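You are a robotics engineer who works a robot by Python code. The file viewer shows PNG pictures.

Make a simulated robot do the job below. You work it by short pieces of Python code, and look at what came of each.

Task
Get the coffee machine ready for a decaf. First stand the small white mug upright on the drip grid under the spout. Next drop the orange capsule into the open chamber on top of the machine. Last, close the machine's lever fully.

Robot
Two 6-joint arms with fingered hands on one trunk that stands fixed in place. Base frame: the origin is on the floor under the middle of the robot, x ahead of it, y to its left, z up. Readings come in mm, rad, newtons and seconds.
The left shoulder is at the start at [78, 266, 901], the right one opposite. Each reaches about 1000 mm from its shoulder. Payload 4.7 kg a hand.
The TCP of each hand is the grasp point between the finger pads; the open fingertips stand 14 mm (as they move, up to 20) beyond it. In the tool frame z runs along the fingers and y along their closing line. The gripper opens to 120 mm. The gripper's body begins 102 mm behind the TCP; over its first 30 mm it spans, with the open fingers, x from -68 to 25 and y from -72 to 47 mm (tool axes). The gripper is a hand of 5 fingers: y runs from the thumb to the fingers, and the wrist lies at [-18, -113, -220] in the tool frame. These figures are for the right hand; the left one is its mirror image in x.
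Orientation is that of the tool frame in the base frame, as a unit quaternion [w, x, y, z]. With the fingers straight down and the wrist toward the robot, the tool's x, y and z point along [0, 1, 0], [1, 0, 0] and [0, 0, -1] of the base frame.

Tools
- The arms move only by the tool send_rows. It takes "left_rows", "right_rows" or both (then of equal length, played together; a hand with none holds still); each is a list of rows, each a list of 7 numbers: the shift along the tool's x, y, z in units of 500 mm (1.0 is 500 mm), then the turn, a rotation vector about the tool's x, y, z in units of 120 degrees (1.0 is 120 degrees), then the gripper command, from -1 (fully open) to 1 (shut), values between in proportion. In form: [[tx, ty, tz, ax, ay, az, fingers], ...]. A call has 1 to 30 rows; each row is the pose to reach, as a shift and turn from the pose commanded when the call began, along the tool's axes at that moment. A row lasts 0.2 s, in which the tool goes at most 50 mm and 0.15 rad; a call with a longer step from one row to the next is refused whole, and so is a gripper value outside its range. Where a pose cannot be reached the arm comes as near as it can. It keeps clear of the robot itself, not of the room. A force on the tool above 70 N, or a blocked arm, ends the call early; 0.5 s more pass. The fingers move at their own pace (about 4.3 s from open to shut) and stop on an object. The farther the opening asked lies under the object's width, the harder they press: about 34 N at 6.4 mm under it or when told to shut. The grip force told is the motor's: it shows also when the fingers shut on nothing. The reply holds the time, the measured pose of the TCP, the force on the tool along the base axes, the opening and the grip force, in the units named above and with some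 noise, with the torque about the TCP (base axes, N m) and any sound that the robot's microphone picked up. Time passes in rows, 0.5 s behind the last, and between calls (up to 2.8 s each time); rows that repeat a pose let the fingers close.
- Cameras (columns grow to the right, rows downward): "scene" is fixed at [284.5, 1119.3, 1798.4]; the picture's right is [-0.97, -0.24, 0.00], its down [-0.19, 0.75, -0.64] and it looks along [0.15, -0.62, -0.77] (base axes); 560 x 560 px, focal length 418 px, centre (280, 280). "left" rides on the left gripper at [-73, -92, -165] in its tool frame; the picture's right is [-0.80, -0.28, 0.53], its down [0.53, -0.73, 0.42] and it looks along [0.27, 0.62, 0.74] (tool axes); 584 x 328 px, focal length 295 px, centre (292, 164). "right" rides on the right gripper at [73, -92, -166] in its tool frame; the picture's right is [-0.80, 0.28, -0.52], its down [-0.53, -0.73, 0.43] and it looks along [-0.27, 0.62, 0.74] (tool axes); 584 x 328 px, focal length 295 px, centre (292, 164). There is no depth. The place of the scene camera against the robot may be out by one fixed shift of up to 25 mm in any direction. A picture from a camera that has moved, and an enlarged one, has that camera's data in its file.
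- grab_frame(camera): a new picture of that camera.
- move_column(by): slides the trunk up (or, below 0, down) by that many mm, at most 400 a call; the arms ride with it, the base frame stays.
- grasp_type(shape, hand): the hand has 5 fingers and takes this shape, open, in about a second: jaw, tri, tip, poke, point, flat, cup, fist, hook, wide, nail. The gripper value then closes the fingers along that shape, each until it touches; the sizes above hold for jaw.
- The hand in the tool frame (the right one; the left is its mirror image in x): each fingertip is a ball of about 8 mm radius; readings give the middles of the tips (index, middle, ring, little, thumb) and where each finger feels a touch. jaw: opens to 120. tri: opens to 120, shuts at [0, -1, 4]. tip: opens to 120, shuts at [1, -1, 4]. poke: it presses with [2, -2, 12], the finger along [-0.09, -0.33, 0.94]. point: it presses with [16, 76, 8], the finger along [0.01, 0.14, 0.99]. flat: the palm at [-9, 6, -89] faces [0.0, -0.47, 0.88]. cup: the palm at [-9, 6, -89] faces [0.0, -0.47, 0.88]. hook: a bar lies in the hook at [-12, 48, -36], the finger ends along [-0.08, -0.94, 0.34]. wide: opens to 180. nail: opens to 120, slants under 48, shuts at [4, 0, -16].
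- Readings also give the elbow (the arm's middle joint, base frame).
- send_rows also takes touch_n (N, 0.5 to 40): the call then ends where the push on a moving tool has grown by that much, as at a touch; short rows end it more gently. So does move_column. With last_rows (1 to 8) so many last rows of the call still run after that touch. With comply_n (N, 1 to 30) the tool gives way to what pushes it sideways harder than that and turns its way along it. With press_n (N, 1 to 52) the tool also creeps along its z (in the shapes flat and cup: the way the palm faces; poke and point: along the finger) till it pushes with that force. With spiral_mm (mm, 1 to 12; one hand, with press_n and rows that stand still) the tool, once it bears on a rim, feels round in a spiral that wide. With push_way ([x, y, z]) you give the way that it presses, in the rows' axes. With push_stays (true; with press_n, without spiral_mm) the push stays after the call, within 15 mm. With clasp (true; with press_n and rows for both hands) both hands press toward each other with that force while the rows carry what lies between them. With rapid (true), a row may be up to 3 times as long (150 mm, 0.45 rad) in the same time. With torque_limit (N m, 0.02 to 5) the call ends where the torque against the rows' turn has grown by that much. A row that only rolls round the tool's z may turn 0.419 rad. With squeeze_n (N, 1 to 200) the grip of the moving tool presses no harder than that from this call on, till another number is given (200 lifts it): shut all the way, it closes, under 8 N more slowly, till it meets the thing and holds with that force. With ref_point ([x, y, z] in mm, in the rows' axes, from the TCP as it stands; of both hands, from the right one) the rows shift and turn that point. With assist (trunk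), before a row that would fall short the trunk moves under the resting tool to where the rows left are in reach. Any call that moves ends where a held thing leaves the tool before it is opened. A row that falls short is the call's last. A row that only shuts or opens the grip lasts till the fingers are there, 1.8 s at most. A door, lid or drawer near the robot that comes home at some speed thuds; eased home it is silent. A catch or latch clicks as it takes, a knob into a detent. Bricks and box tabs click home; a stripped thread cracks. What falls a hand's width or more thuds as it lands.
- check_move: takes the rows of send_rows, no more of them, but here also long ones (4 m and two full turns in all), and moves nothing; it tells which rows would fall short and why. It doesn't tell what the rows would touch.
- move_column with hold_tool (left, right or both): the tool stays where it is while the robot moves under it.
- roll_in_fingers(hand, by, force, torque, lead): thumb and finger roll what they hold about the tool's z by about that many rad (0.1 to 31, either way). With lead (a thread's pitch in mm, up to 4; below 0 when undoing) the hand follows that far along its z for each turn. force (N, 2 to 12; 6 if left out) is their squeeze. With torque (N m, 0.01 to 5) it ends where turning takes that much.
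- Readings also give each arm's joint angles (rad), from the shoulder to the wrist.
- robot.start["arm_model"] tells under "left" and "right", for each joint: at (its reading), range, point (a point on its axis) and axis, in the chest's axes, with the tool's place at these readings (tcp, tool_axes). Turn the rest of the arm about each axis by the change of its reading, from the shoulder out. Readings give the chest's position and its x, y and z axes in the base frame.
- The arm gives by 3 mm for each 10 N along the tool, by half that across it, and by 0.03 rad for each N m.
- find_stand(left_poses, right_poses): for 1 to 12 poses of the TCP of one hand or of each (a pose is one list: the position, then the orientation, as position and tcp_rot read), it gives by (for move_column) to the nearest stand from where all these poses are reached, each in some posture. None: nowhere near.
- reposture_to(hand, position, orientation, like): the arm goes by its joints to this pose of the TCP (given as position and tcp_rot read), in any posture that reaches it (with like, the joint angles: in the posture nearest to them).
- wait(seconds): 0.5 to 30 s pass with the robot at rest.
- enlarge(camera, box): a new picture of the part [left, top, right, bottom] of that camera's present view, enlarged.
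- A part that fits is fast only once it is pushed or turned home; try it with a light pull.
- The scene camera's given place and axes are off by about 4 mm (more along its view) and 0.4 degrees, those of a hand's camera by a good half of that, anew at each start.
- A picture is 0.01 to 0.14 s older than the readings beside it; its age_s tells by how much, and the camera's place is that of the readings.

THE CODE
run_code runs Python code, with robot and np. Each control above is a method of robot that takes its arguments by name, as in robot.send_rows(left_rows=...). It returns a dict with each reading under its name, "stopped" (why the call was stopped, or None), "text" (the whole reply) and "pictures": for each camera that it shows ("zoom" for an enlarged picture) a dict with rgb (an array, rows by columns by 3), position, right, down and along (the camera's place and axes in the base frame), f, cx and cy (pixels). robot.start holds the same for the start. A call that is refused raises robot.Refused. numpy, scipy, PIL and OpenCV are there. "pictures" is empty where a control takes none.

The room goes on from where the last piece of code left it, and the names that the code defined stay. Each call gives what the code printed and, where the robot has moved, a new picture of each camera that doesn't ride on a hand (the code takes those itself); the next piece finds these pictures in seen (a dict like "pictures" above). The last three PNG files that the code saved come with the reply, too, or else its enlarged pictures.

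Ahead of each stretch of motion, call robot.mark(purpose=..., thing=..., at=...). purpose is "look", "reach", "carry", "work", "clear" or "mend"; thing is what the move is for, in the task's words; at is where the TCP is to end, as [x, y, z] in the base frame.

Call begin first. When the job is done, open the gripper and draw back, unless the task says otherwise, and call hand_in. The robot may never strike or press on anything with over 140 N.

Request:
begin()

```text
The code runs in /workdir/runs/start0.
time_s: 0.0
left_position: [429.5, 653.9, 1129.5]
left_tcp_rot: [0.0, 0.708, 0.707, -0.001]
left_force: [-0.4, -0.3, 0.3]
left_moment: [0.0, 0.05, -0.01]
left_finger_gap: 119.6
left_grip_force: 0.0
left_shape: jaw
left_fingertips: [[-6.4, 67.6, 3.8], [12.9, 67.7, 5.3], [32.7, 69.2, 0.6], [50.7, 66.5, -22.0], [0.6, -69.2, 2.8]]
left_joint angles: [0.374, 2.25, 0.0, 1.264, 2.244, -1.471, -0.138]
left_elbow: [50.0, 598.6, 1167.1]
right_position: [591.0, 5.0, 1316.7]
right_tcp_rot: [0.0, 0.707, 0.707, -0.001]
right_force: [0.2, -0.2, 0.4]
right_moment: [0.03, -0.02, 0.0]
right_finger_gap: 119.6
right_grip_force: 0.0
right_shape: jaw
right_fingertips: [[6.8, 68.3, 4.4], [-13.5, 68.3, 4.1], [-32.6, 68.7, -0.2], [-51.0, 67.4, -21.9], [-0.6, -69.2, 3.0]]
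right_joint angles: [2.505, 0.232, 0.0, 0.213, 0.284, -2.014, 0.379]
right_elbow: [311.4, -119.3, 1272.3]
trunk travel left (down, up): [-376.0, 564.0]
chest position: [4.0, 2.5, 899.3]
chest axes: [[1.0, 0.0002, -0.0028], [-0.0002, 1.0, -0.0027], [0.0028, 0.0027, 1.0]]
at 0 s; pictures: scene
```

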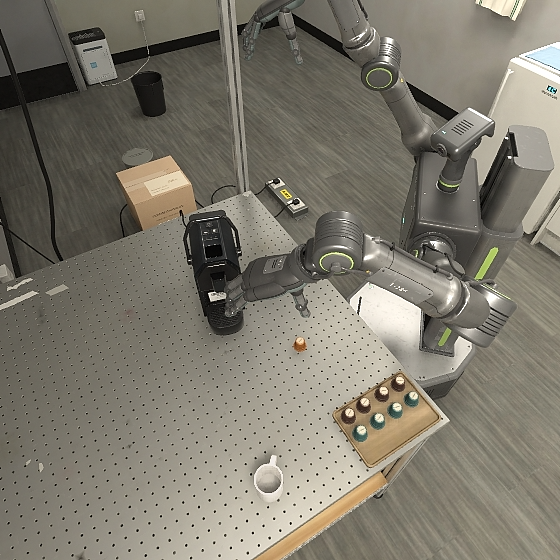

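```python
print(robot.start.keys())
for k,v in robot.start.items():
    if k not in ('pictures','text'): print(k,v)
p=robot.start['pictures']['scene']
print({k:v for k,v in p.items() if k!='rgb'})
from PIL import Image
z1=robot.enlarge(camera='scene',box=[160,195,310,345])
z2=robot.grab_frame(camera='left')
z3=robot.grab_frame(camera='right')
print(z1['text'])
print(z2['text'])
Image.fromarray(z1['pictures']['zoom']['rgb']).save('a.png')
Image.fromarray(z2['pictures']['left']['rgb']).save('b.png')
Image.fromarray(z3['pictures']['right']['rgb']).save('c.png')
```

```text
dict_keys(['stopped', 'text', 'time_s', 'left_position', 'left_tcp_rot', 'left_force', 'left_moment', 'left_finger_gap', 'left_grip_force', 'left_shape', 'left_fingertips', 'left_joint angles', 'left_elbow', 'right_position', 'right_tcp_rot', 'right_force', 'right_moment', 'right_finger_gap', 'right_grip_force', 'right_shape', 'right_fingertips', 'right_joint angles', 'right_elbow', 'trunk travel left (down, up)', 'chest position', 'chest axes', 'pictures', 'arm_model'])
stopped None
time_s 0.0
left_position [429.5, 653.9, 1129.5]
left_tcp_rot [0.0, 0.708, 0.707, -0.001]
left_force [-0.4, -0.3, 0.3]
left_moment [0.0, 0.05, -0.01]
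left_finger_gap 119.6
left_grip_force 0.0
left_shape jaw
left_fingertips [[-6.4, 67.6, 3.8], [12.9, 67.7, 5.3], [32.7, 69.2, 0.6], [50.7, 66.5, -22.0], [0.6, -69.2, 2.8]]
left_joint angles [0.374, 2.25, 0.0, 1.264, 2.244, -1.471, -0.138]
left_elbow [50.0, 598.6, 1167.1]
right_position [591.0, 5.0, 1316.7]
right_tcp_rot [0.0, 0.707, 0.707, -0.001]
right_force [0.2, -0.2, 0.4]
right_moment [0.03, -0.02, 0.0]
right_finger_gap 119.6
right_grip_force 0.0
right_shape jaw
right_fingertips [[6.8, 68.3, 4.4], [-13.5, 68.3, 4.1], [-32.6, 68.7, -0.2], [-51.0, 67.4, -21.9], [-0.6, -69.2, 3.0]]
right_joint angles [2.505, 0.232, 0.0, 0.213, 0.284, -2.014, 0.379]
right_elbow [311.4, -119.3, 1272.3]
trunk travel left (down, up) [-376.0, 564.0]
chest position [4.0, 2.5, 899.3]
chest axes [[1.0, 0.0002, -0.0028], [-0.0002, 1.0, -0.0027], [0.0028, 0.0027, 1.0]]
arm_model {'left': {'at': [0.37367, 2.25008, 0.0, 1.26292, 2.24519, -1.47096, -0.13718], 'range': [[-1.15192, 2.96706], [-0.40143, 2.56563], [0.0, 0.0], [0.03491, 2.51327], [-2.86234, 2.86234], [-2.00713, 2.00713], [-3.00197, 3.00197]], 'point': [[67.4, 188.8, 1.0], [75.6, 263.9, 2.7], [58.1, 364.3, 80.3], [47.3, 595.1, 272.7], [122.1, 634.3, 341.9], [309.4, 664.0, 456.8], [342.7, 664.2, 413.0]], 'axis': [[0.0008, -0.9545, -0.2981], [0.93, -0.1088, 0.3511], [0.0, 0.0, 0.0], [0.3412, 0.6112, -0.7142], [-0.8448, -0.1338, -0.5181], [0.1089, -0.991, 0.0783], [-0.6055, -0.0037, 0.7958]], 'slides': [False, False, False, False, False, False, False], 'tcp': [423.8, 647.2, 237.0], 'tool_axes': [[-0.0002, 1.0, 0.0045], [1.0, 0.0001, 0.0047], [0.0047, 0.0045, -1.0]]}, 'right': {'at': [2.50402, 0.23213, 0.0, 0.21223, 0.28466, -2.01394, 0.37804], 'range': [[-1.15192, 2.96706], [-0.40143, 2.56563], [0.0, 0.0], [0.03491, 2.51327], [-2.86234, 2.86234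], [-2.00713, 2.00713], [-3.00197, 3.00197]], 'point': [[67.4, -193.7, 0.0], [80.6, -257.5, 38.3], [156.4, -219.1, 134.2], [307.2, -123.9, 376.2], [379.4, -92.9, 452.2], [470.0, -19.8, 640.8], [503.3, -19.6, 597.0]], 'axis': [[-0.0008, -0.9561, 0.2929], [0.8052, -0.1743, -0.5668], [0.0, 0.0, 0.0], [0.0394, -0.938, 0.3445], [0.4089, 0.3297, 0.8509], [0.2939, -0.9303, 0.2193], [0.6052, 0.0036, -0.7961]], 'slides': [False, False, False, False, False, False, False], 'tcp': [584.4, -1.0, 421.1], 'tool_axes': [[-0.0001, 1.0, 0.0044], [1.0, 0.0001, 0.0042], [0.0042, 0.0044, -1.0]]}}
{'position': array([ 284.5, 1119.3, 1798.4]), 'right': array([-0.9701, -0.2427,  0.    ]), 'down': array([-0.1872,  0.7484, -0.6363]), 'along': array([ 0.1544, -0.6173, -0.7714]), 'f': 417.7, 'cx': 280.0, 'cy': 280.0, 'age_s': 0.05}
3.73 times; it has an f, cx and cy of its own
taken
at 0 s; pictures: a.png, b.png, c.png
```

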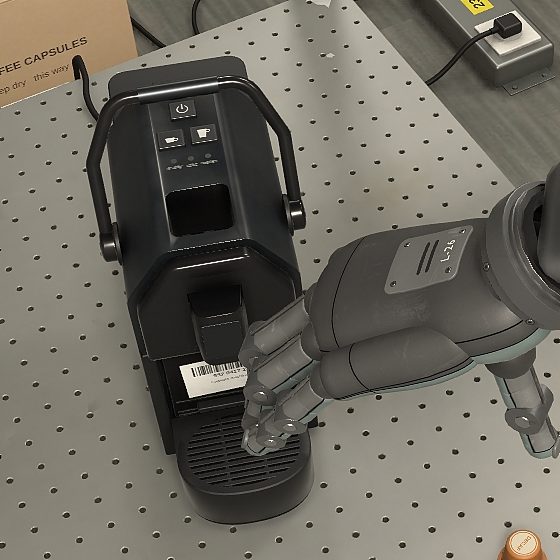

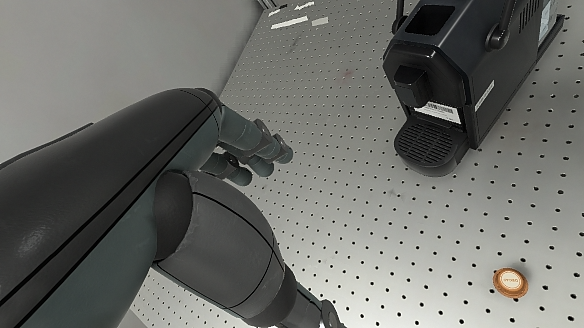

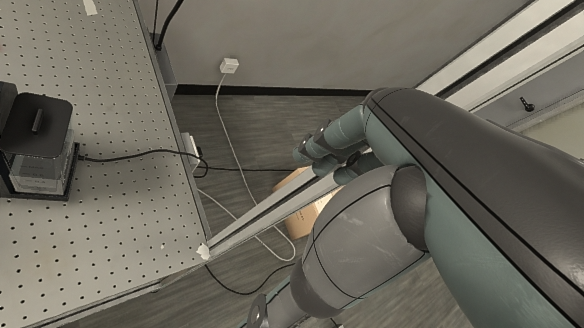

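```python
import pickle
from scipy.spatial.transform import Rotation as Rot
PICS={}
def save(p,name):
    PICS[name]=p
    Image.fromarray(p['rgb']).save(name+'.png')
def zoom(cam,box,name):
    r=robot.enlarge(camera=cam,box=box); p=r['pictures']['zoom']; save(p,name); return p
def grab(cam,name):
    r=robot.grab_frame(camera=cam); p=r['pictures'][cam]; save(p,name); return p
def ray(p,u,v):
    if isinstance(p,str): p=PICS[p]
    d=np.array(p['along'])+np.array(p['right'])*(u-p['cx'])/p['f']+np.array(p['down'])*(v-p['cy'])/p['f']
    return np.array(p['position'],float), d/np.linalg.norm(d)
def proj(p,X):
    if isinstance(p,str): p=PICS[p]
    d=np.array(X,float)-np.array(p['position'])
    z=d@np.array(p['along'])
    return np.stack([p['cx']+p['f']*(d@np.array(p['right']))/z, p['cy']+p['f']*(d@np.array(p['down']))/z],-1)
def onz(p,u,v,z):
    o,d=ray(p,u,v); return o+d*(z-o[2])/d[2]
def tri(*obs):
    A=np.zeros((3,3));b=np.zeros(3);rs=[]
    for (p,u,v) in obs:
        o,d=ray(p,u,v); M=np.eye(3)-np.outer(d,d);A+=M;b+=M@o;rs.append((o,M))
    X=np.linalg.solve(A,b)
    return X.round(1),[round(float(np.linalg.norm(M@(X-o))),1) for o,M in rs]
np.set_printoptions(suppress=True,precision=3,linewidth=160)
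PICS['s0']=robot.start['pictures']['scene'];PICS['sm']=z1['pictures']['zoom'];PICS['l0']=z2['pictures']['left'];PICS['r0']=z3['pictures']['right']
p=zoom('scene',[225,435,315,525],'smug')
p=zoom('left',[370,0,570,200],'lm')
print(p['rgb'].shape,{k:v for k,v in p.items() if k!='rgb'})
p=zoom('left',[460,240,560,320],'lcap')
print(p['rgb'].shape)
```

```text
(328, 584, 3) {'position': array([ 337.9,  581.2, 1294. ]), 'right': array([-0.279, -0.804, -0.525]), 'down': array([-0.734,  0.531, -0.424]), 'along': array([ 0.619,  0.267, -0.738]), 'f': 484.3, 'cx': 105.1, 'cy': 269.0, 'age_s': 0.042}
(328, 584, 3)
at 0 s; pictures: smug.png, lm.png, lcap.png
```

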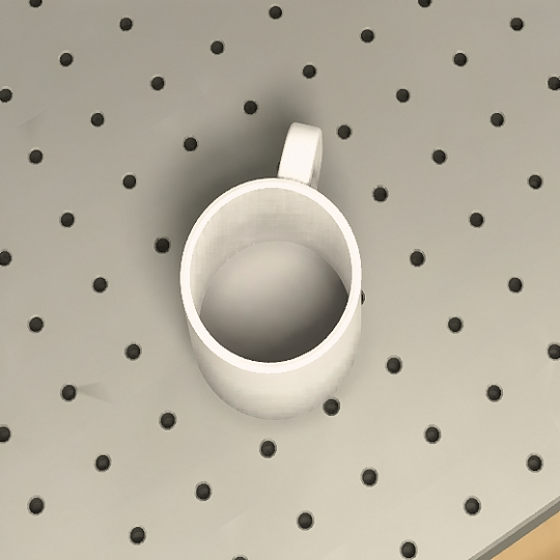

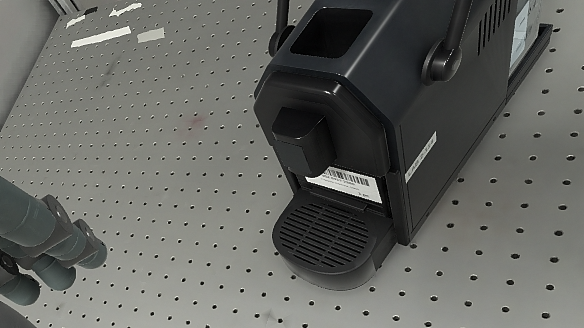

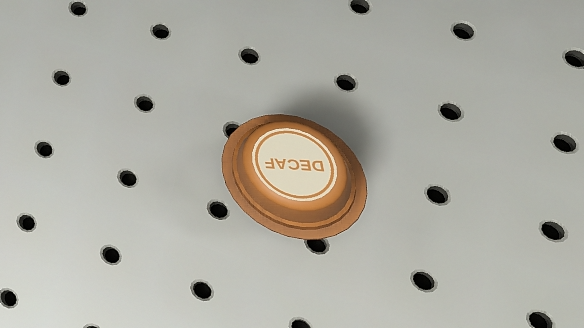

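```python
p=zoom('scene',[255,299,345,389],'scap')
p=zoom('left',[370,0,510,79],'lm1')
p=zoom('left',[370,100,510,179],'lm2')
```

```text
at 0 s; pictures: scap.png, lm1.png, lm2.png
```

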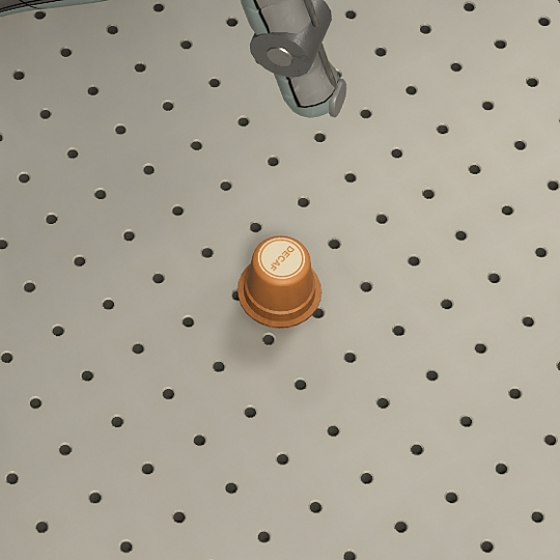

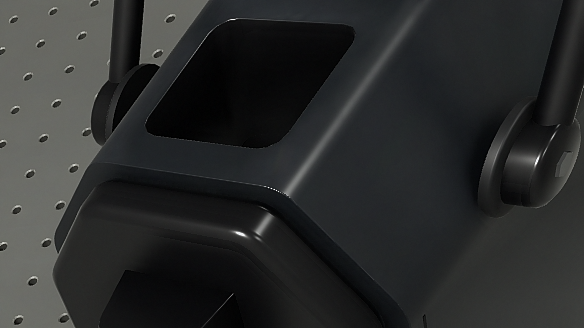

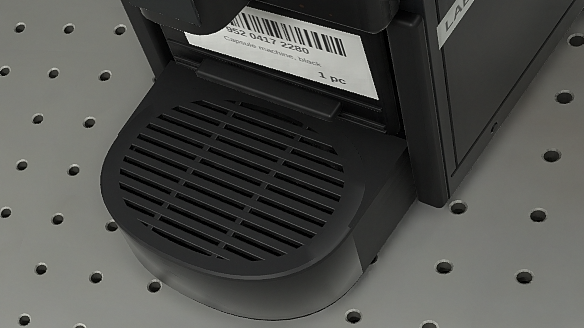

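```python
import cv2
from scipy import ndimage as ndi
from scipy.optimize import least_squares
print(tri(('scap',281,257),('lcap',294,164)))
def holes(name,amin,amax,thr=0.55,k=31):
    g=cv2.cvtColor(PICS[name]['rgb'],cv2.COLOR_RGB2GRAY)
    bg=cv2.medianBlur(g,k).astype(float)
    m=(g<bg*thr)&(bg>70)
    n,lab,st,c=cv2.connectedComponentsWithStats(m.astype(np.uint8))
    out=[]
    for i in range(1,n):
        x,y,w,h,a=st[i]
        if amin<=a<=amax and 0.45<w/h<2.2 and a>0.5*w*h and x>1 and y>1 and x+w<g.shape[1]-1 and y+h<g.shape[0]-1: out.append(c[i]+0.5)
    return np.array(out)
from scipy.spatial import cKDTree
def latt(name,H,z):
    P=np.array([onz(name,u,v,z)[:2] for u,v in H])
    t=cKDTree(P);d,i=t.query(P,k=2)
    v=P[i[:,1]]-P
    a=np.angle(np.mean(np.exp(4j*np.arctan2(v[:,1],v[:,0]))))/4
    return P,np.median(d[:,1]),np.degrees(a)
zoom('left',[340,185,584,322],'lt');zoom('right',[0,195,200,307],'rt');zoom('right',[0,0,160,90],'rt2')
zoom('left',[240,30,400,120],'lt2')
HH={}
for n,a,b in [('scap',30,200),('smug',80,400),('sm',10,90),('lt',15,250),('rt',10,200),('rt2',10,200),('lt2',5,100),('lcap',100,600)]:
    H=holes(n,a,b,k=51 if n in('lcap','smug') else 31);HH[n]=H
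    print(n,len(H),[np.round(latt(n,H,z)[1:],2) for z in (800,850,900)],PICS[n]['position'])
```

```text
(array([378.1, 539. , 837.2]), [3.9, 3.9])
scap 100 [array([25.46, 44.95]), array([24.18, 44.95]), array([22.91, 44.95])] [ 284.5 1119.3 1798.4]
smug 45 [array([25.37, 44.96]), array([24.1 , 44.96]), array([22.83, 44.96])] [ 284.5 1119.3 1798.4]
sm 198 [array([ 25.39, -44.93]), array([ 24.12, -44.93]), array([ 22.85, -44.93])] [ 284.5 1119.3 1798.4]
lt 94 [array([ 25.2 , -44.99]), array([ 22.65, -44.99]), array([ 20.1 , -44.99])] [ 337.9  581.2 1294. ]
rt 94 [array([25.16, 44.48]), array([23.32, 44.48]), array([21.47, 44.48])] [ 499.8   79.6 1482.1]
rt2 125 [array([25.14, 44.87]), array([23.3 , 44.87]), array([21.46, 44.87])] [ 499.8   79.6 1482.1]
lt2 188 [array([ 25.21, -44.94]), array([ 22.66, -44.94]), array([ 20.11, -44.94])] [ 337.9  581.2 1294. ]
lcap 19 [array([ 25.28, -44.84]), array([ 22.72, -44.84]), array([ 20.16, -44.84])] [ 337.9  581.2 1294. ]
at 0 s; pictures: rt.png, rt2.png, lt2.png
```

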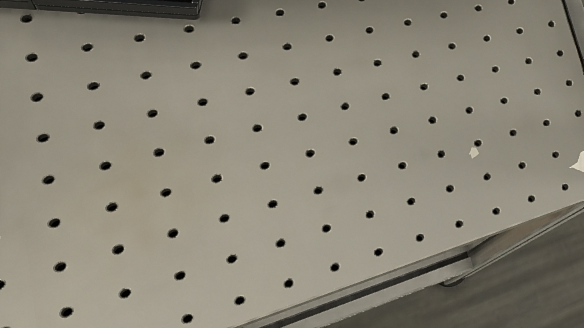

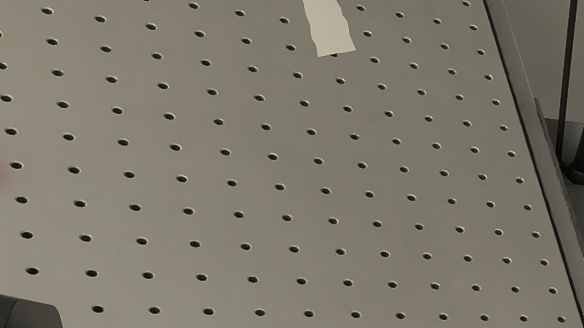

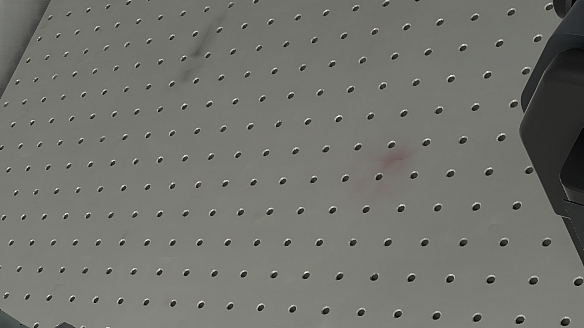

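```python
RAW={k:dict(v) for k,v in PICS.items()}
def corr(p,dt,dr):
    q=dict(p);R=Rot.from_rotvec(dr).as_matrix()
    q['position']=np.array(p['position'])+dt
    for k in('right','down','along'): q[k]=R@np.array(p[k])
    return q
def lat_coords(p,H,z,th,o):
    P=np.array([onz(p,u,v,z)[:2] for u,v in H])-o
    c,s=np.cos(th),np.sin(th)
    return np.stack([P@[c,s],P@[-s,c]],1)/25
th=np.radians(45);o=np.array([380,540.])
for n in HH:
    p=RAW[n]
    if n[0]=='s': p=corr(p,np.array([0,0,-12]),np.zeros(3))
    L=lat_coords(p,HH[n],804,th,o)
    ph=np.mean(np.exp(2j*np.pi*L),0)
    print(n,np.angle(ph)/2/np.pi,abs(ph))
for z in (828,832):
    print(onz('lcap',294,164,z),onz(corr(RAW['scap'],np.array([0,0,-12]),np.zeros(3)),281,257,z))
print(onz('lcap',316,245,804),onz(corr(RAW['scap'],np.array([0,0,-12]),np.zeros(3)),318,313,804))
```

```text
scap [-0.435 -0.009] [0.992 0.995]
smug [-0.383  0.03 ] [1. 1.]
sm [-0.468 -0.081] [0.957 0.919]
lt [-0.307 -0.43 ] [0.998 0.998]
rt [-0.386  0.184] [0.982 0.988]
rt2 [-0.317  0.143] [0.996 0.995]
lt2 [-0.222  0.494] [0.987 0.983]
lcap [-0.319 -0.429] [0.999 0.998]
[382.968 538.062 828.   ] [373.955 540.901 828.   ]
[382.581 538.433 832.   ] [373.582 543.315 832.   ]
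[363.997 544.82  804.   ] [354.774 549.878 804.   ]
at 0 s; pictures: none, as the robot has not moved
```

```python
names=list(HH)
init={'s':np.array([9.2,-5,-12.]),'l':np.zeros(3),'r':np.zeros(3)}
o0=onz('lcap',316,245,804)[:2]
IDX={}
for n in names:
    p=corr(RAW[n],init[n[0]],np.zeros(3))
    L=lat_coords(p,HH[n],804,th,o0)
    ph=np.angle(np.mean(np.exp(2j*np.pi*L),0))/2/np.pi
    I=np.round(L-ph);ok=np.linalg.norm(L-ph-I,axis=1)<0.2
    IDX[n]=(I[ok],HH[n][ok]);print(n,ph,ok.sum())
def res(x,free=False):
    ox,oy,t,z,pitch=x[:5];r=[]
    C={k:(x[5+6*i:8+6*i],x[8+6*i:11+6*i]/1000) for i,k in enumerate('slr')}
    for n in names:
        I,H=IDX[n];c,s=np.cos(t),np.sin(t)
        X=np.c_[ox+pitch*(I[:,0]*c-I[:,1]*s),oy+pitch*(I[:,0]*s+I[:,1]*c),np.full(len(I),z)]
        r.append(((proj(corr(RAW[n],*C[n[0]]),X)-H)/1.5).ravel())
    for k in 'slr':
        r.append(C[k][0]/(15 if k=='s' else 2.));r.append(C[k][1]/(0.005 if k=='s' else 0.003))
    r.append([(pitch-25)/(1 if free else 0.001)])
    return np.concatenate(r)
x0=np.r_[o0,th,804,25,init['s'],np.zeros(15)]
for free in (True,False):
    s=least_squares(res,x0,args=(free,),loss='soft_l1',f_scale=2);print(s.cost,s.x[:5],s.x[5:].reshape(3,6))
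```

```text
scap [0. 0.] 100
smug [0.052 0.04 ] 45
sm [-0.033 -0.071] 198
lt [ 0.009 -0.019] 94
rt [-0.07  -0.405] 93
rt2 [-0.    -0.446] 125
lt2 [ 0.094 -0.095] 188
lcap [-0.003 -0.018] 19
15.38810149542902 [365.579 546.417   0.785 794.354  25.533] [[ 5.836 -1.215  1.545  8.234 -2.884  1.252]
 [ 1.835  0.201 -0.78   4.707  1.798 -0.066]
 [-1.974 -0.179  0.751  0.368 -1.937  1.889]]
22.566435057342307 [366.446 542.534   0.785 806.83   25.   ] [[  8.347 -17.016  -6.978   8.225  -2.879   1.132]
 [  3.168  -4.193   1.188   4.278   1.625  -0.198]
 [ -3.482   5.143  -1.053   1.094  -1.284   1.818]]
at 0 s; pictures: none, as the robot has not moved
```

```python
PITCH=25.4
def res2(x):
    r=res(x,True);r[-1]=(x[4]-PITCH)/0.001;return r
s=least_squares(res2,x0,loss='soft_l1',f_scale=2);print(s.cost,s.x[:5],s.x[5:].reshape(3,6))
FIT=s.x.copy()
CC={k:(FIT[5+6*i:8+6*i],FIT[8+6*i:11+6*i]/1000) for i,k in enumerate('slr')}
def save(p,name,gamma=None):
    RAW[name]=p;PICS[name]=corr(p,*CC[name[0]])
    Image.fromarray(p['rgb']).save(name+'.png')
def bright(name,g=0.5,sc=1):
    a=(255*(PICS[name]['rgb']/255.)**g).astype(np.uint8)
    if sc!=1:a=cv2.resize(a,None,fx=sc,fy=sc,interpolation=cv2.INTER_CUBIC)
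    Image.fromarray(a).save(name+'.png')
for n in RAW: PICS[n]=corr(RAW[n],*CC[n[0]])
zoom('scene',[167,200,260,293],'sm1');bright('sm1',0.55,2)
zoom('scene',[177,250,270,343],'sm2');bright('sm2',0.55,2)
zoom('left',[370,0,584,120],'lm3');bright('lm3',0.55,2)
```

```text
15.822959945824165 [365.796 545.392   0.785 797.475  25.4  ] [[ 6.486 -5.212 -0.578  8.231 -2.882  1.183]
 [ 2.165 -0.926 -0.286  4.555  1.746 -0.14 ]
 [-2.335  1.026  0.296  0.635 -1.732  1.838]]
at 0 s; pictures: sm1.png, sm2.png, lm3.png
```

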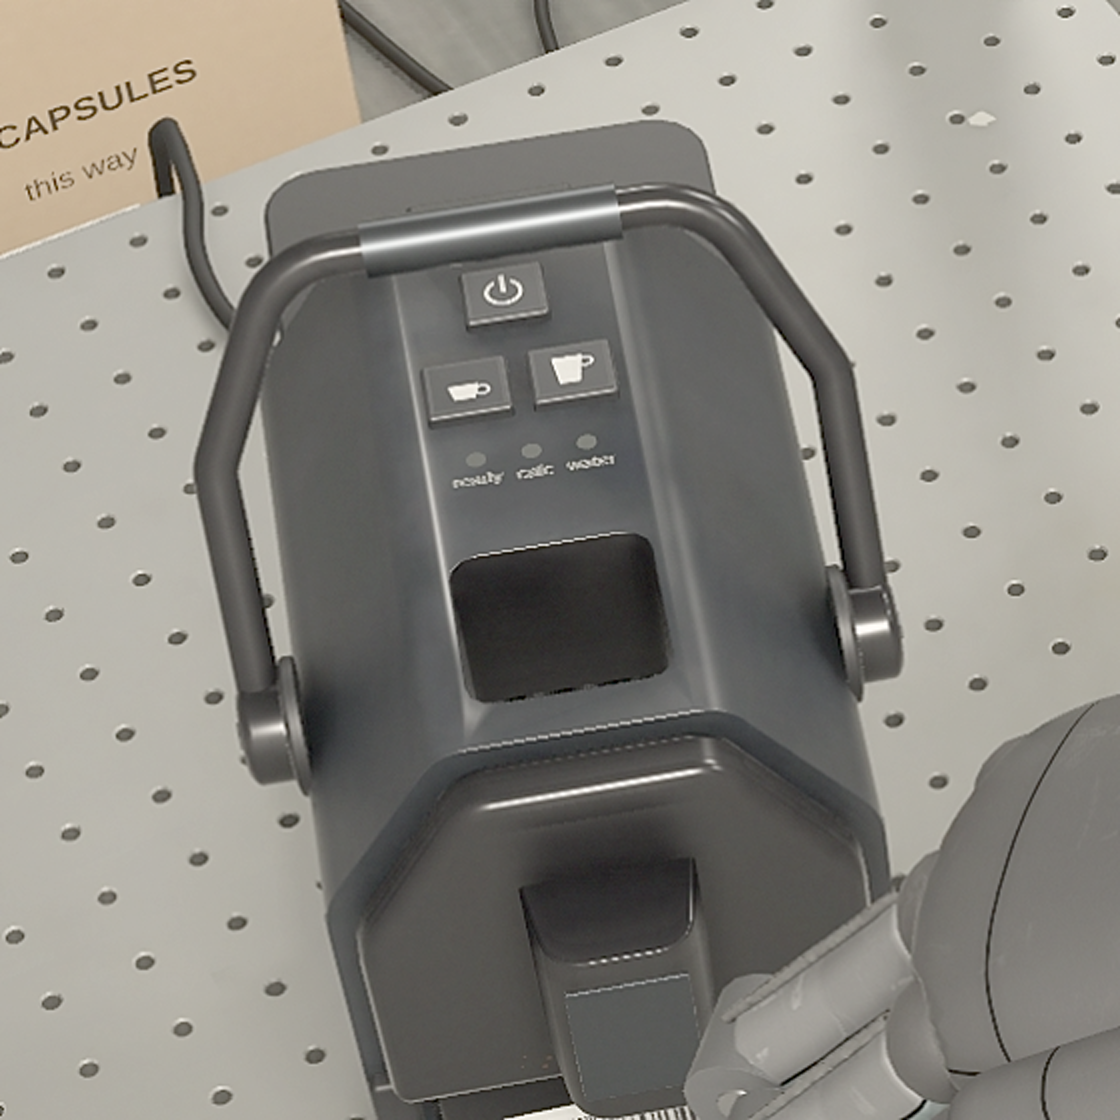

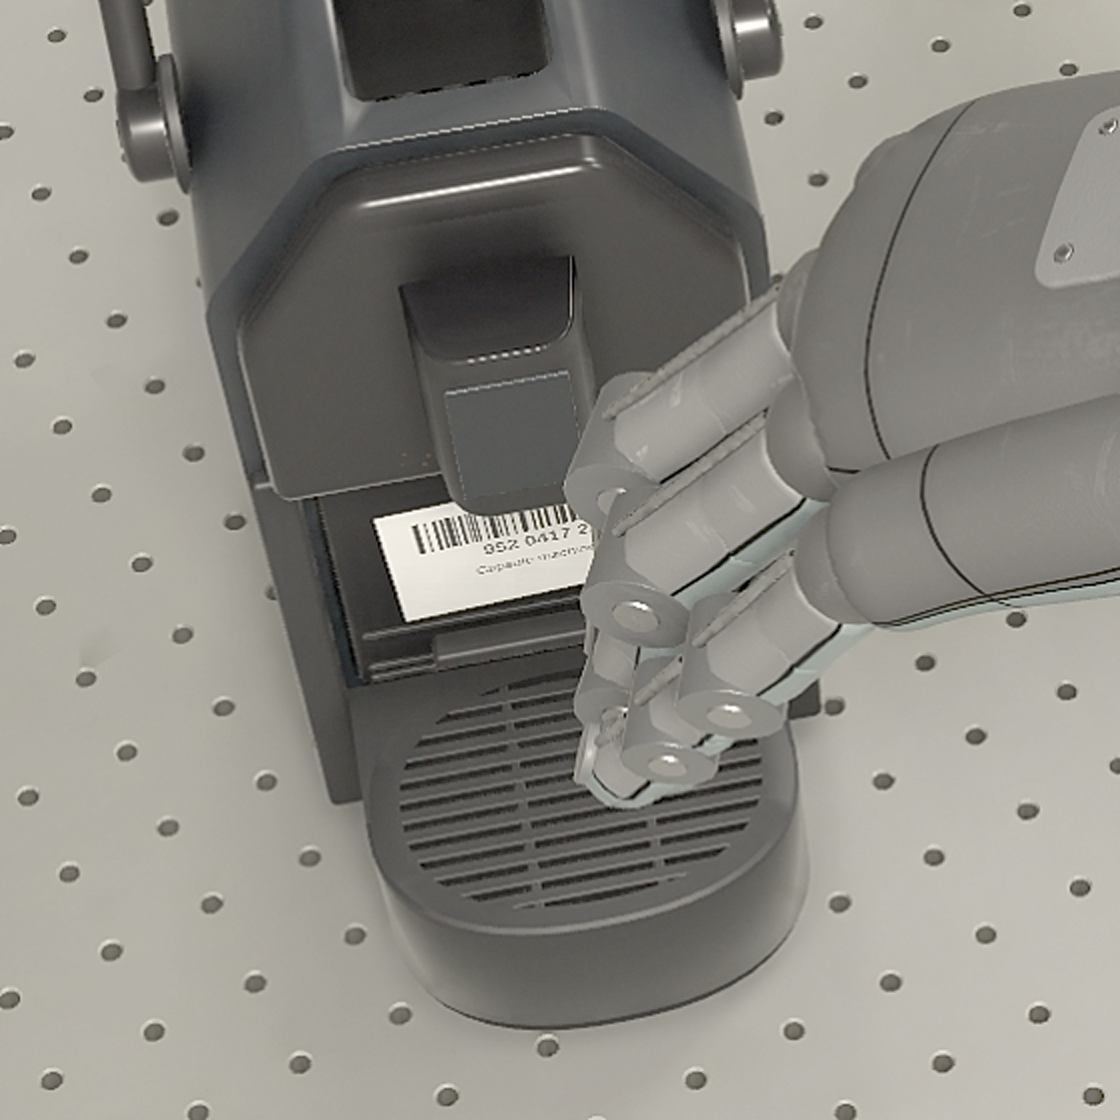

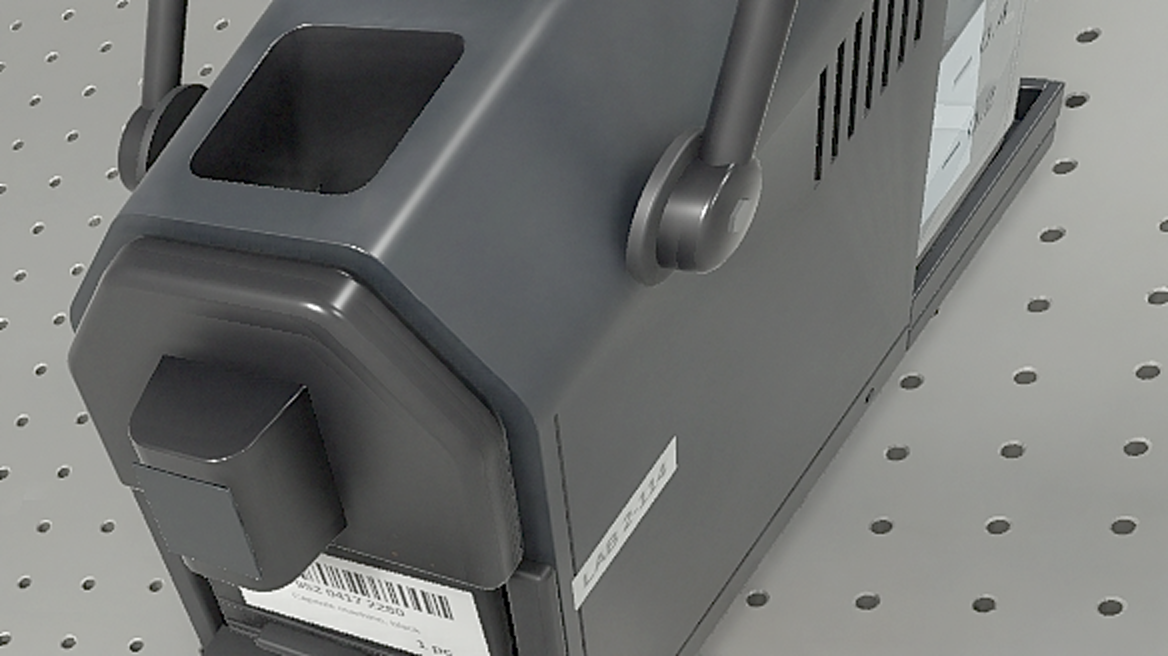

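```python
def t2(a,b,na='sm1',nb='lm3'): return tri((na,a[0]/2,a[1]/2),(nb,b[0]/2,b[1]/2))
for nm,a,b in [('spout back L',(520,887),(163,355)),('spout back R',(694,858),(306,386)),('plate L',(565,993),(133,463)),('plate R',(689,974),(229,488)),('plate bot L',(586,1101),(175,553)),
 ('top R',(705,711),(368,251)),('top L',(455,751),(120,214)),('ch FL',(478,698),(193,172)),('ch FR',(664,672),(358,188)),('ch BR',(645,537),(460,37)),('ch BL',(455,568),(293,29)),('hub',(865,590),(727,160)),('hubc',(901,632),(741,215))]:
    print(nm,t2(a,b))
print('label',tri(('sm2',405/2,621/2),('lm2',190,44)))
print('base',tri(('sm2',410,713/2),('lm2',442,207)))
ZT=797.5
print(onz('sm2',332/2,803/2,ZT),onz('sm2',410,713/2,ZT),onz('lm3',1055/2,140/2,ZT),onz('lm3',908/2,348/2,ZT))
print('cap',tri(('scap',281,257),('lcap',294,164)))
zoom('left',[385,110,485,178],'lm4');bright('lm4',0.55,2)
zoom('right',[0,75,130,205],'rm');bright('rm',0.55,2)
zoom('left',[385,60,485,130],'lm5');bright('lm5',0.5,2)
```

```text
spout back L (array([629.1, 503.9, 994.2]), [0.1, 0.1])
spout back R (array([596.7, 487.3, 993.9]), [0.0, 0.0])
plate L (array([613.4, 522.9, 986.4]), [0.2, 0.2])
plate R (array([590.5, 511.4, 986.3]), [0.2, 0.2])
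plate bot L (array([613.9, 522.2, 948.5]), [0.4, 0.4])
top R (array([ 598.2,  467.5, 1017.5]), [0.5, 0.5])
top L (array([ 640.3,  498.6, 1027.9]), [0.3, 0.3])
ch FL (array([ 642.7,  480.4, 1023.4]), [0.6, 0.6])
ch FR (array([ 608.6,  462.5, 1022.8]), [0.4, 0.4])
ch BR (array([ 623.6,  430. , 1026.8]), [0.4, 0.4])
ch BL (array([ 661.2,  445.3, 1023.2]), [0.3, 0.3])
hub (array([586.9, 401.5, 990.4]), [0.5, 0.5])
hubc (array([578.1, 405. , 983.4]), [0.9, 0.9])
label (array([646.4, 502.4, 867.6]), [0.2, 0.2])
base (array([565.1, 460.4, 801.4]), [0.2, 0.2])
[671.737 511.199 797.5  ] [566.022 457.929 797.5  ] [681.253 234.008 797.5  ] [645.922 304.256 797.5  ]
cap (array([384.5, 539.3, 827.4]), [0.2, 0.2])
at 0 s; pictures: lm4.png, rm.png, lm5.png
```

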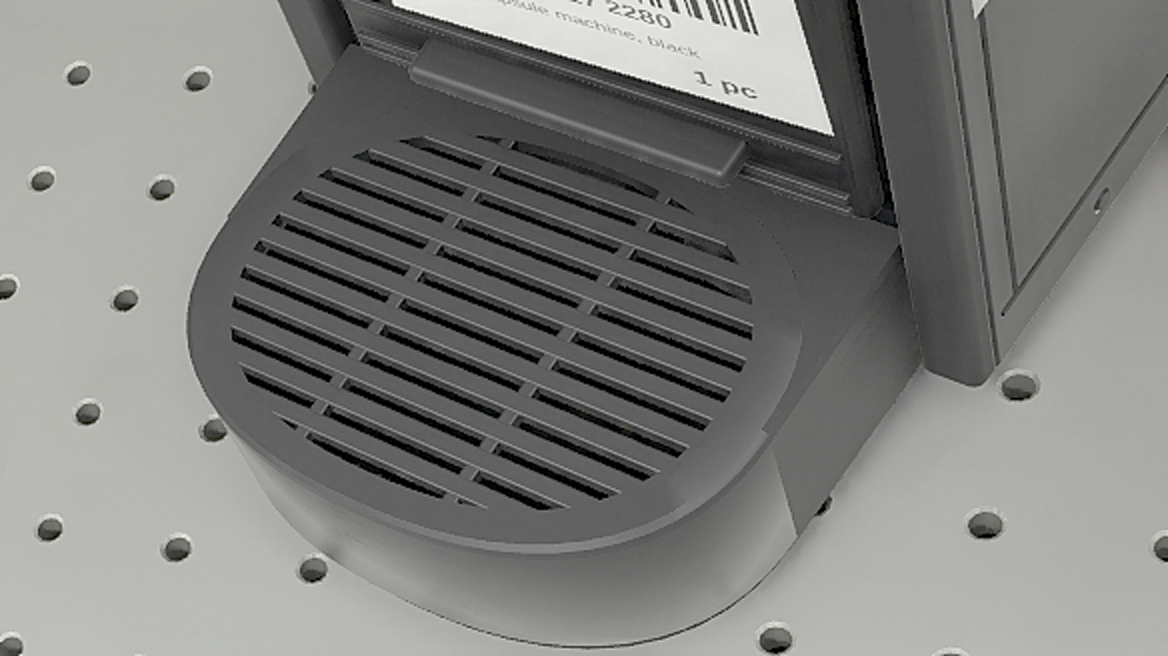

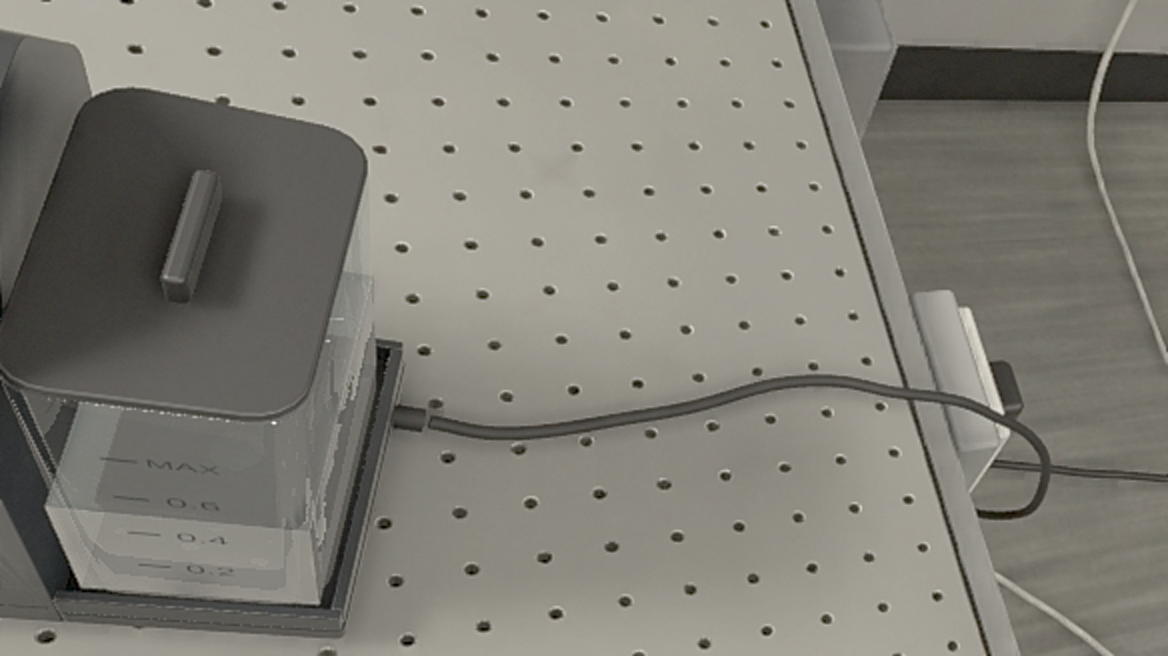

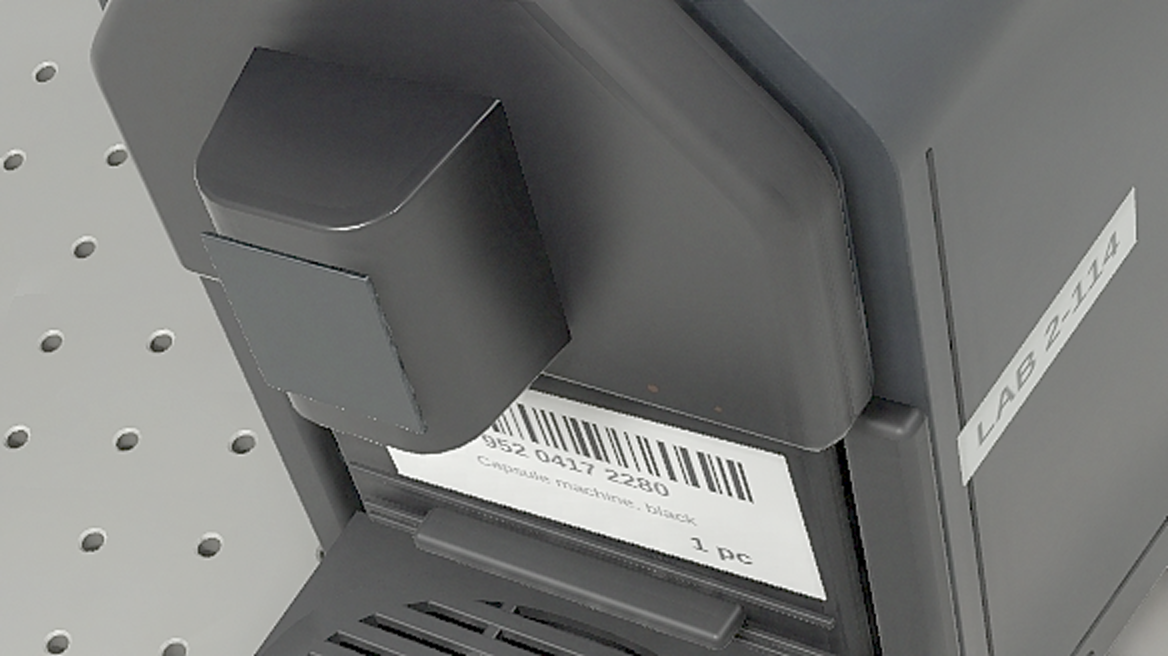

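```python
MO=np.array([618.9,484.6,0]);a=np.radians(27.1);MF=np.array([-np.sin(a),np.cos(a),0]);MS=np.array([np.cos(a),np.sin(a),0]);UP=np.array([0,0,1.])
def toM(X): X=np.array(X)-MO; return np.array([X@MF,X@MS,X[...,2]]).T.round(1)
def frM(f,s,z): return MO+f*MF+s*MS+z*UP
def onplane(p,u,v,P0,n):
    o,d=ray(p,u,v);return o+d*((P0-o)@n)/(d@n)
def circ(P):
    P=np.array(P)[:,:2];A=np.c_[2*P,np.ones(len(P))];x=np.linalg.lstsq(A,(P**2).sum(1),rcond=None)[0];r=np.sqrt(x[2]+x[0]**2+x[1]**2)
    return x[:2].round(1),round(r,1),round(np.std(np.linalg.norm(P-x[:2],axis=1)),2)
gl=[(232,328),(243,268),(274,214),(354,155),(477,136),(727,244),(752,326),(730,396),(684,456),(566,508),(241,363)]
gs=[(400,803),(405,767),(438,719),(406,842),(440,877),(511,907),(722,858),(759,800),(762,758)]
for z in (825,830,835,840):
    print(z,circ([onz('lm4',u/2,v/2,z) for u,v in gl]),circ([onz('sm2',u/2,v/2,z) for u,v in gs]))
print('spout bottom',toM(onplane('lm5',570/2,340/2,frM(0,-18.2,0),MS)))
print('face bottom',toM(onplane('lm5',815/2,449/2,frM(12.5,0,0),MF)),toM(onplane('lm5',545/2,372/2,frM(12.5,0,0),MF)))
print('drawer handle',toM(tri(('sm2',436/2,645/2),('lm4',411/2,68/2))[0]))
for q in [(642.7,480.4,1023.4),(608.6,462.5,1022.8),(623.6,430,1026.8),(661.2,445.3,1023.2),(586.9,401.5,990.4),(578.1,405,983.4)]: print(toM(q))
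rim=[(272,178),(362,275),(270,373),(180,277),(208,206),(336,207),(335,344),(206,345)]
for z in (850,855,860,865,870,875): print(z,circ([onz('smug',u,v,z) for u,v in rim]))
bot=[(275,419),(240,411),(215,392),(198,365),(310,410),(340,385),(355,355)]
for z in (797.5,801):print(circ([onz('smug',u,v,z) for u,v in bot]))
zoom('scene',[240,448,298,506],'smug2');bright('smug2',1.5,2)
```

```text
825 (array([610.4, 518.5]), np.float64(41.8), np.float64(1.86)) (array([607.1, 506.2]), np.float64(41.5), np.float64(1.48))
830 (array([607.5, 519.1]), np.float64(41.3), np.float64(1.84)) (array([605.5, 509.3]), np.float64(41.3), np.float64(1.48))
835 (array([604.6, 519.8]), np.float64(40.9), np.float64(1.82)) (array([603.8, 512.5]), np.float64(41.1), np.float64(1.47))
840 (array([601.8, 520.4]), np.float64(40.4), np.float64(1.8)) (array([602.2, 515.6]), np.float64(40.8), np.float64(1.46))
spout bottom [ 12.4 -18.2 941.4]
face bottom [ 12.5 -52.1 931.1] [ 12.5 -12.5 931.2]
drawer handle [ 10.2  26.1 864. ]
[ -14.6   19.3 1023.4]
[ -15.   -19.2 1022.8]
[ -50.7  -20.7 1026.8]
[ -54.3   19.8 1023.2]
[-59.4 -66.3 990.4]
[-52.3 -72.6 983.4]
850 (array([374.9, 898.1]), np.float64(30.7), np.float64(0.1))
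855 (array([374.4, 899.2]), np.float64(30.6), np.float64(0.1))
860 (array([374. , 900.4]), np.float64(30.4), np.float64(0.1))
865 (array([373.5, 901.5]), np.float64(30.3), np.float64(0.1))
870 (array([373.1, 902.7]), np.float64(30.1), np.float64(0.1))
875 (array([372.7, 903.8]), np.float64(29.9), np.float64(0.1))
(array([373.5, 902.2]), np.float64(29.7), np.float64(0.04))
(array([373.2, 902.9]), np.float64(29.6), np.float64(0.04))
at 0 s; pictures: smug2.png
```

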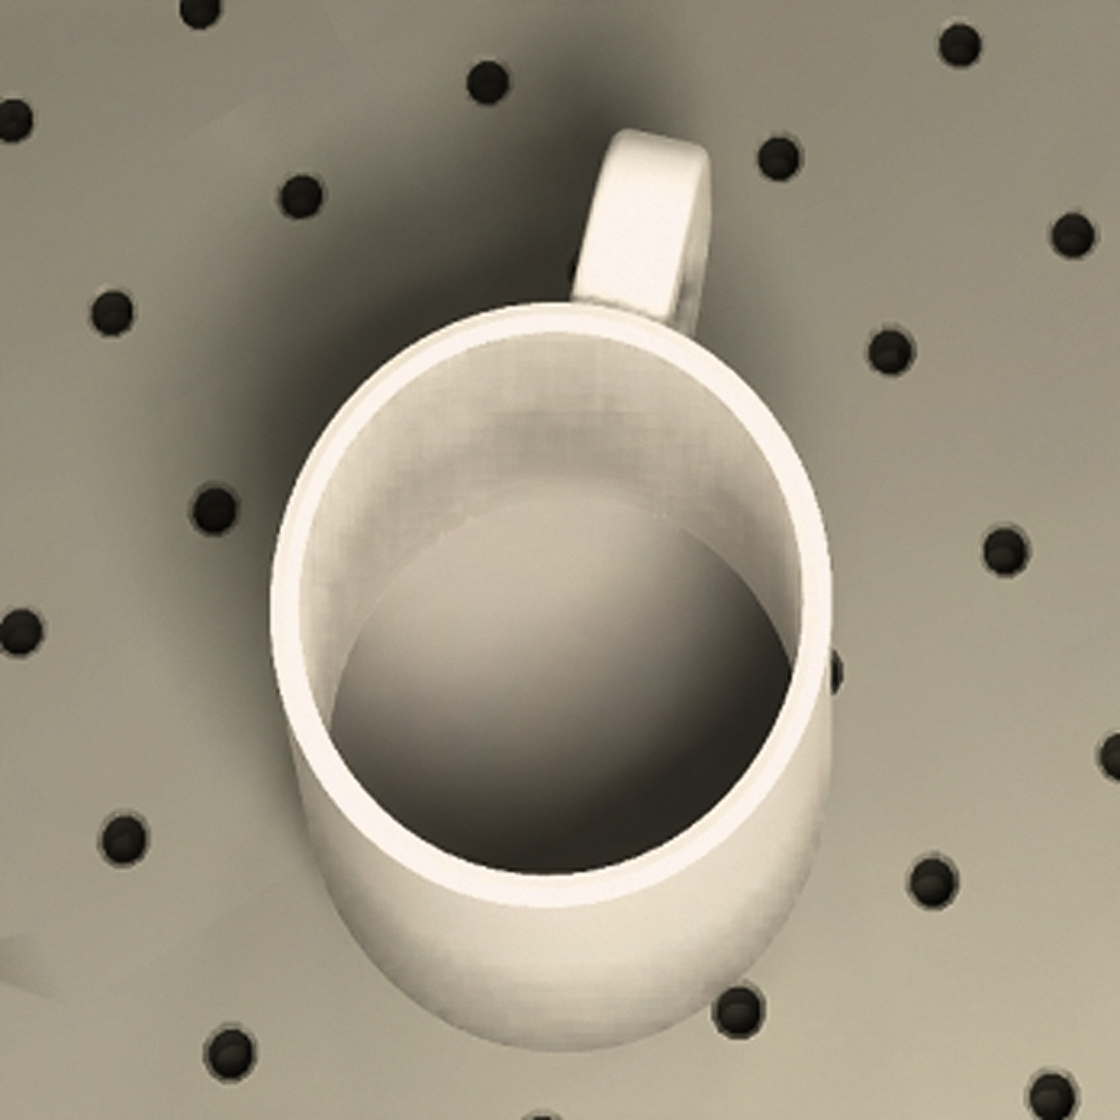

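```python
for z in (845,848,851):
    print(z,circ([onz('lm4',u/2,v/2,z) for u,v in gl]),circ([onz('sm2',u/2,v/2,z) for u,v in gs]))
print('tray back left corner',toM(tri(('sm2',350/2,688/2),('lm4',352/2,43/2))[0]),tri(('sm2',350/2,688/2),('lm4',352/2,43/2)))
b=onz('lm4',795/2,538/2,ZT);print(toM(b),toM(onplane('lm4',767/2,433/2,b,MS)))
for z in (844,848):
    print(z,toM([onz('lm4',u/2,v/2,z) for u,v in gl+[(767,433),(229,213)]]).tolist())
    print(z,toM([onz('sm2',u/2,v/2,z) for u,v in gs]).tolist())
for z in (850,860):print('handle',onz('smug2',665/2,135/2,z),onz('smug2',622/2,305/2,z))
A=onplane('lm3',727/2,160/2,frM(0,-66,0),MS);B=onplane('lm3',768/2,0,frM(0,-66,0),MS);print(toM(A),toM(B))
A2=onplane('lm3',160/2,105/2,frM(0,66,0),MS);B2=onplane('lm3',167/2,0,frM(0,66,0),MS);print(toM(A2),toM(B2))
n=np.cross(B-A,MS);n/=np.linalg.norm(n)
for uv in [(490,231),(365,251),(617,211),(216,470),(833,372),(257,690),(865,590)]: print(uv,toM(onplane('sm1',uv[0]/2,uv[1]/2,A,n)))
AM=robot.start['arm_model']['left']
def fk(q,chest=np.array([4,2.5,899.3]),CA=np.array(robot.start['chest axes']).T):
    R=np.eye(3);t=np.zeros(3);pts=[]
    for i in range(7):
        p=np.array(AM['point'][i]);ax=np.array(AM['axis'][i]);pts.append(R@p+t)
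        if i==2: continue
        Ri=Rot.from_rotvec(ax/np.linalg.norm(ax)*(q[i]-AM['at'][i])).as_matrix()
        t=t+R@(p-Ri@p);R=R@Ri
    return CA@(R@np.array(AM['tcp'])+t)+chest, CA@R@np.array(AM['tool_axes']).T, np.array(pts)@CA.T+chest
print(fk(robot.start['left_joint angles']))
```

```text
845 (array([598.9, 521.1]), np.float64(40.0), np.float64(1.78)) (array([600.6, 518.7]), np.float64(40.6), np.float64(1.45))
848 (array([597.1, 521.5]), np.float64(39.7), np.float64(1.77)) (array([599.6, 520.6]), np.float64(40.5), np.float64(1.45))
851 (array([595.4, 521.9]), np.float64(39.4), np.float64(1.76)) (array([598.6, 522.5]), np.float64(40.4), np.float64(1.44))
tray back left corner [  1.1  48.5 843.6] (array([661.6, 507.7, 843.6]), [0.1, 0.1])
[ 37.9 -47.4 797.5] [ 37.7 -47.4 836.9]
844 [[58.6, 35.1, 844.0], [47.7, 40.1, 844.0], [36.4, 41.3, 844.0], [20.9, 35.2, 844.0], [10.0, 18.3, 844.0], [13.3, -27.8, 844.0], [24.8, -38.5, 844.0], [37.0, -41.9, 844.0], [48.9, -41.4, 844.0], [64.3, -30.9, 844.0], [63.8, 29.8, 844.0], [40.4, -49.8, 844.0], [39.3, 48.7, 844.0]]
844 [[36.2, 41.0, 844.0], [26.5, 38.7, 844.0], [14.8, 29.6, 844.0], [47.1, 41.0, 844.0], [58.3, 34.7, 844.0], [69.9, 20.2, 844.0], [67.7, -28.2, 844.0], [54.0, -38.9, 844.0], [42.7, -41.5, 844.0]]
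848 [[60.0, 33.0, 848.0], [49.2, 37.9, 848.0], [37.9, 39.1, 848.0], [22.6, 33.1, 848.0], [11.8, 16.3, 848.0], [15.1, -29.3, 848.0], [26.5, -40.0, 848.0], [38.5, -43.4, 848.0], [50.4, -42.9, 848.0], [65.6, -32.5, 848.0], [65.1, 27.7, 848.0], [41.9, -51.2, 848.0], [40.8, 46.4, 848.0]]
848 [[39.0, 40.8, 848.0], [29.4, 38.5, 848.0], [17.8, 29.5, 848.0], [49.9, 40.8, 848.0], [61.0, 34.5, 848.0], [72.6, 20.0, 848.0], [70.4, -28.1, 848.0], [56.8, -38.8, 848.0], [45.5, -41.4, 848.0]]
handle [375.039 848.107 850.   ] [375.1   866.912 850.   ]
handle [374.152 850.913 860.   ] [374.213 869.52  860.   ]
[-60.4 -66.  990. ] [ -74.6  -66.  1015.9]
[-57.9  66.  993.2] [ -70.4   66.  1013.9]
(490, 231) [-104.2   -0.1 1070.1]
(365, 251) [-104.1   26.3 1070. ]
(617, 211) [-104.2  -27.2 1070.1]
(216, 470) [ -84.2   65.8 1033.4]
(833, 372) [ -83.9  -67.1 1033. ]
(257, 690) [-60.3  66.9 989.7]
(865, 590) [-60.  -66.5 989.1]
(array([ 428.289,  650.444, 1133.17 ]), array([[ 0.001,  1.   ,  0.001],
       [ 1.   , -0.001,  0.004],
       [ 0.004,  0.001, -1.   ]]), array([[  71.365,  191.316,  899.602],
       [  79.562,  266.422,  901.078],
       [  62.248,  367.036,  978.444],
       [  51.91 ,  598.368, 1170.23 ],
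       [ 126.956,  637.683, 1239.1  ],
       [ 314.639,  667.528, 1353.338],
       [ 347.792,  667.664, 1309.426]]))
at 0 s; pictures: none, as the robot has not moved
```

```python
def ori(h,p,roll=0):
    h,p=np.radians(h),np.radians(p)
    z=np.array([np.cos(h)*np.cos(p),np.sin(h)*np.cos(p),-np.sin(p)]);y=np.array([-np.sin(h),np.cos(h),0]);x=np.cross(y,z)
    return np.c_[x,y,z]@Rot.from_rotvec([0,0,np.radians(roll)]).as_matrix()
def quat(R): q=Rot.from_matrix(R).as_quat();return [q[3],q[0],q[1],q[2]]
def mat(q): return Rot.from_quat([q[1],q[2],q[3],q[0]]).as_matrix()
RG=np.array(AM['range']);J=[0,1,3,4,5,6]
def ik(P,R,q0,dz=0):
    ch=np.array([4,2.5,899.3+dz])
    def f(x):
        q=np.zeros(7);q[J]=x;p,r,_=fk(q,ch)
        return np.r_[(p-P)/200,Rot.from_matrix(r@R.T).as_rotvec()]
    s=least_squares(f,np.clip(np.array(q0)[J],RG[J,0]+1e-4,RG[J,1]-1e-4),bounds=(RG[J,0],RG[J,1]),max_nfev=60)
    q=np.zeros(7);q[J]=s.x;return q,np.sqrt(2*s.cost),fk(q,ch)[2]
rng=np.random.default_rng(0)
def allik(P,R,dz=0,n=14):
    S=[]
    for i in range(n):
        q,e,pts=ik(P,R,rng.uniform(RG[:,0],RG[:,1]),dz)
        if e<1e-3 and not any(np.abs(q-s[0]).max()<0.02 for s in S): S.append((q,pts))
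    return S
MUG=np.array([373.4,902.3,ZT])
tests={'mug70':(MUG+[0,0,50],ori(70,40)),'place':(frM(42,0,894),ori(-63,40)),'place40':(frM(42,0,894),ori(-40,40))}
for dz in (0,200,350):
  for k,(P,R) in tests.items():
    for q,pts in allik(P,R,dz): print(dz,k,q.round(2),pts[3].round(),pts[5].round())
```

```text
200 mug70 [-0.05  1.32  0.    1.64  0.35 -1.96  2.96] [ 91. 681. 993.] [418. 694. 975.]
200 place [-0.04  1.4   0.    1.86  1.48 -0.55  1.01] [  94.  688. 1025.] [ 417.  631. 1022.]
200 place [-1.01  2.43  0.    1.8   1.7   0.67  1.44] [ 263.  581. 1307.] [ 417.  631. 1022.]
200 place [-0.04  1.4   0.    1.86 -1.67  0.55 -2.14] [  94.  688. 1025.] [ 417.  631. 1022.]
200 place40 [-0.06  1.36  0.    2.12  0.65 -0.83  1.97] [  90.  685. 1009.] [ 389.  551. 1022.]
200 place40 [-0.93  2.47  0.    2.07  2.57  0.73  0.89] [ 265.  567. 1325.] [ 389.  551. 1022.]
200 place40 [-0.06  1.36  0.    2.12 -2.49  0.83 -1.17] [  90.  685. 1009.] [ 389.  551. 1022.]
200 place40 [-0.93  2.47  0.    2.07 -0.57 -0.73 -2.26] [ 265.  567. 1325.] [ 389.  551. 1022.]
350 mug70 [-0.01  1.    0.    1.43  0.02 -1.79  2.91] [ 101.  627. 1020.] [418. 694. 975.]
350 place [-0.04  1.04  0.    1.7   1.38 -0.6   0.69] [  89.  634. 1031.] [ 417.  631. 1022.]
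350 place [-0.04  1.04  0.    1.7  -1.76  0.6  -2.45] [  89.  634. 1031.] [ 417.  631. 1022.]
350 place40 [-0.1   0.95  0.    1.95  0.5  -0.75  1.64] [ 68. 614. 999.] [ 389.  551. 1022.]
350 place40 [-0.1   0.95  0.    1.95 -2.64  0.75 -1.51] [  68.  614. 1000.] [ 389.  551. 1022.]
at 0 s; pictures: none, as the robot has not moved
```

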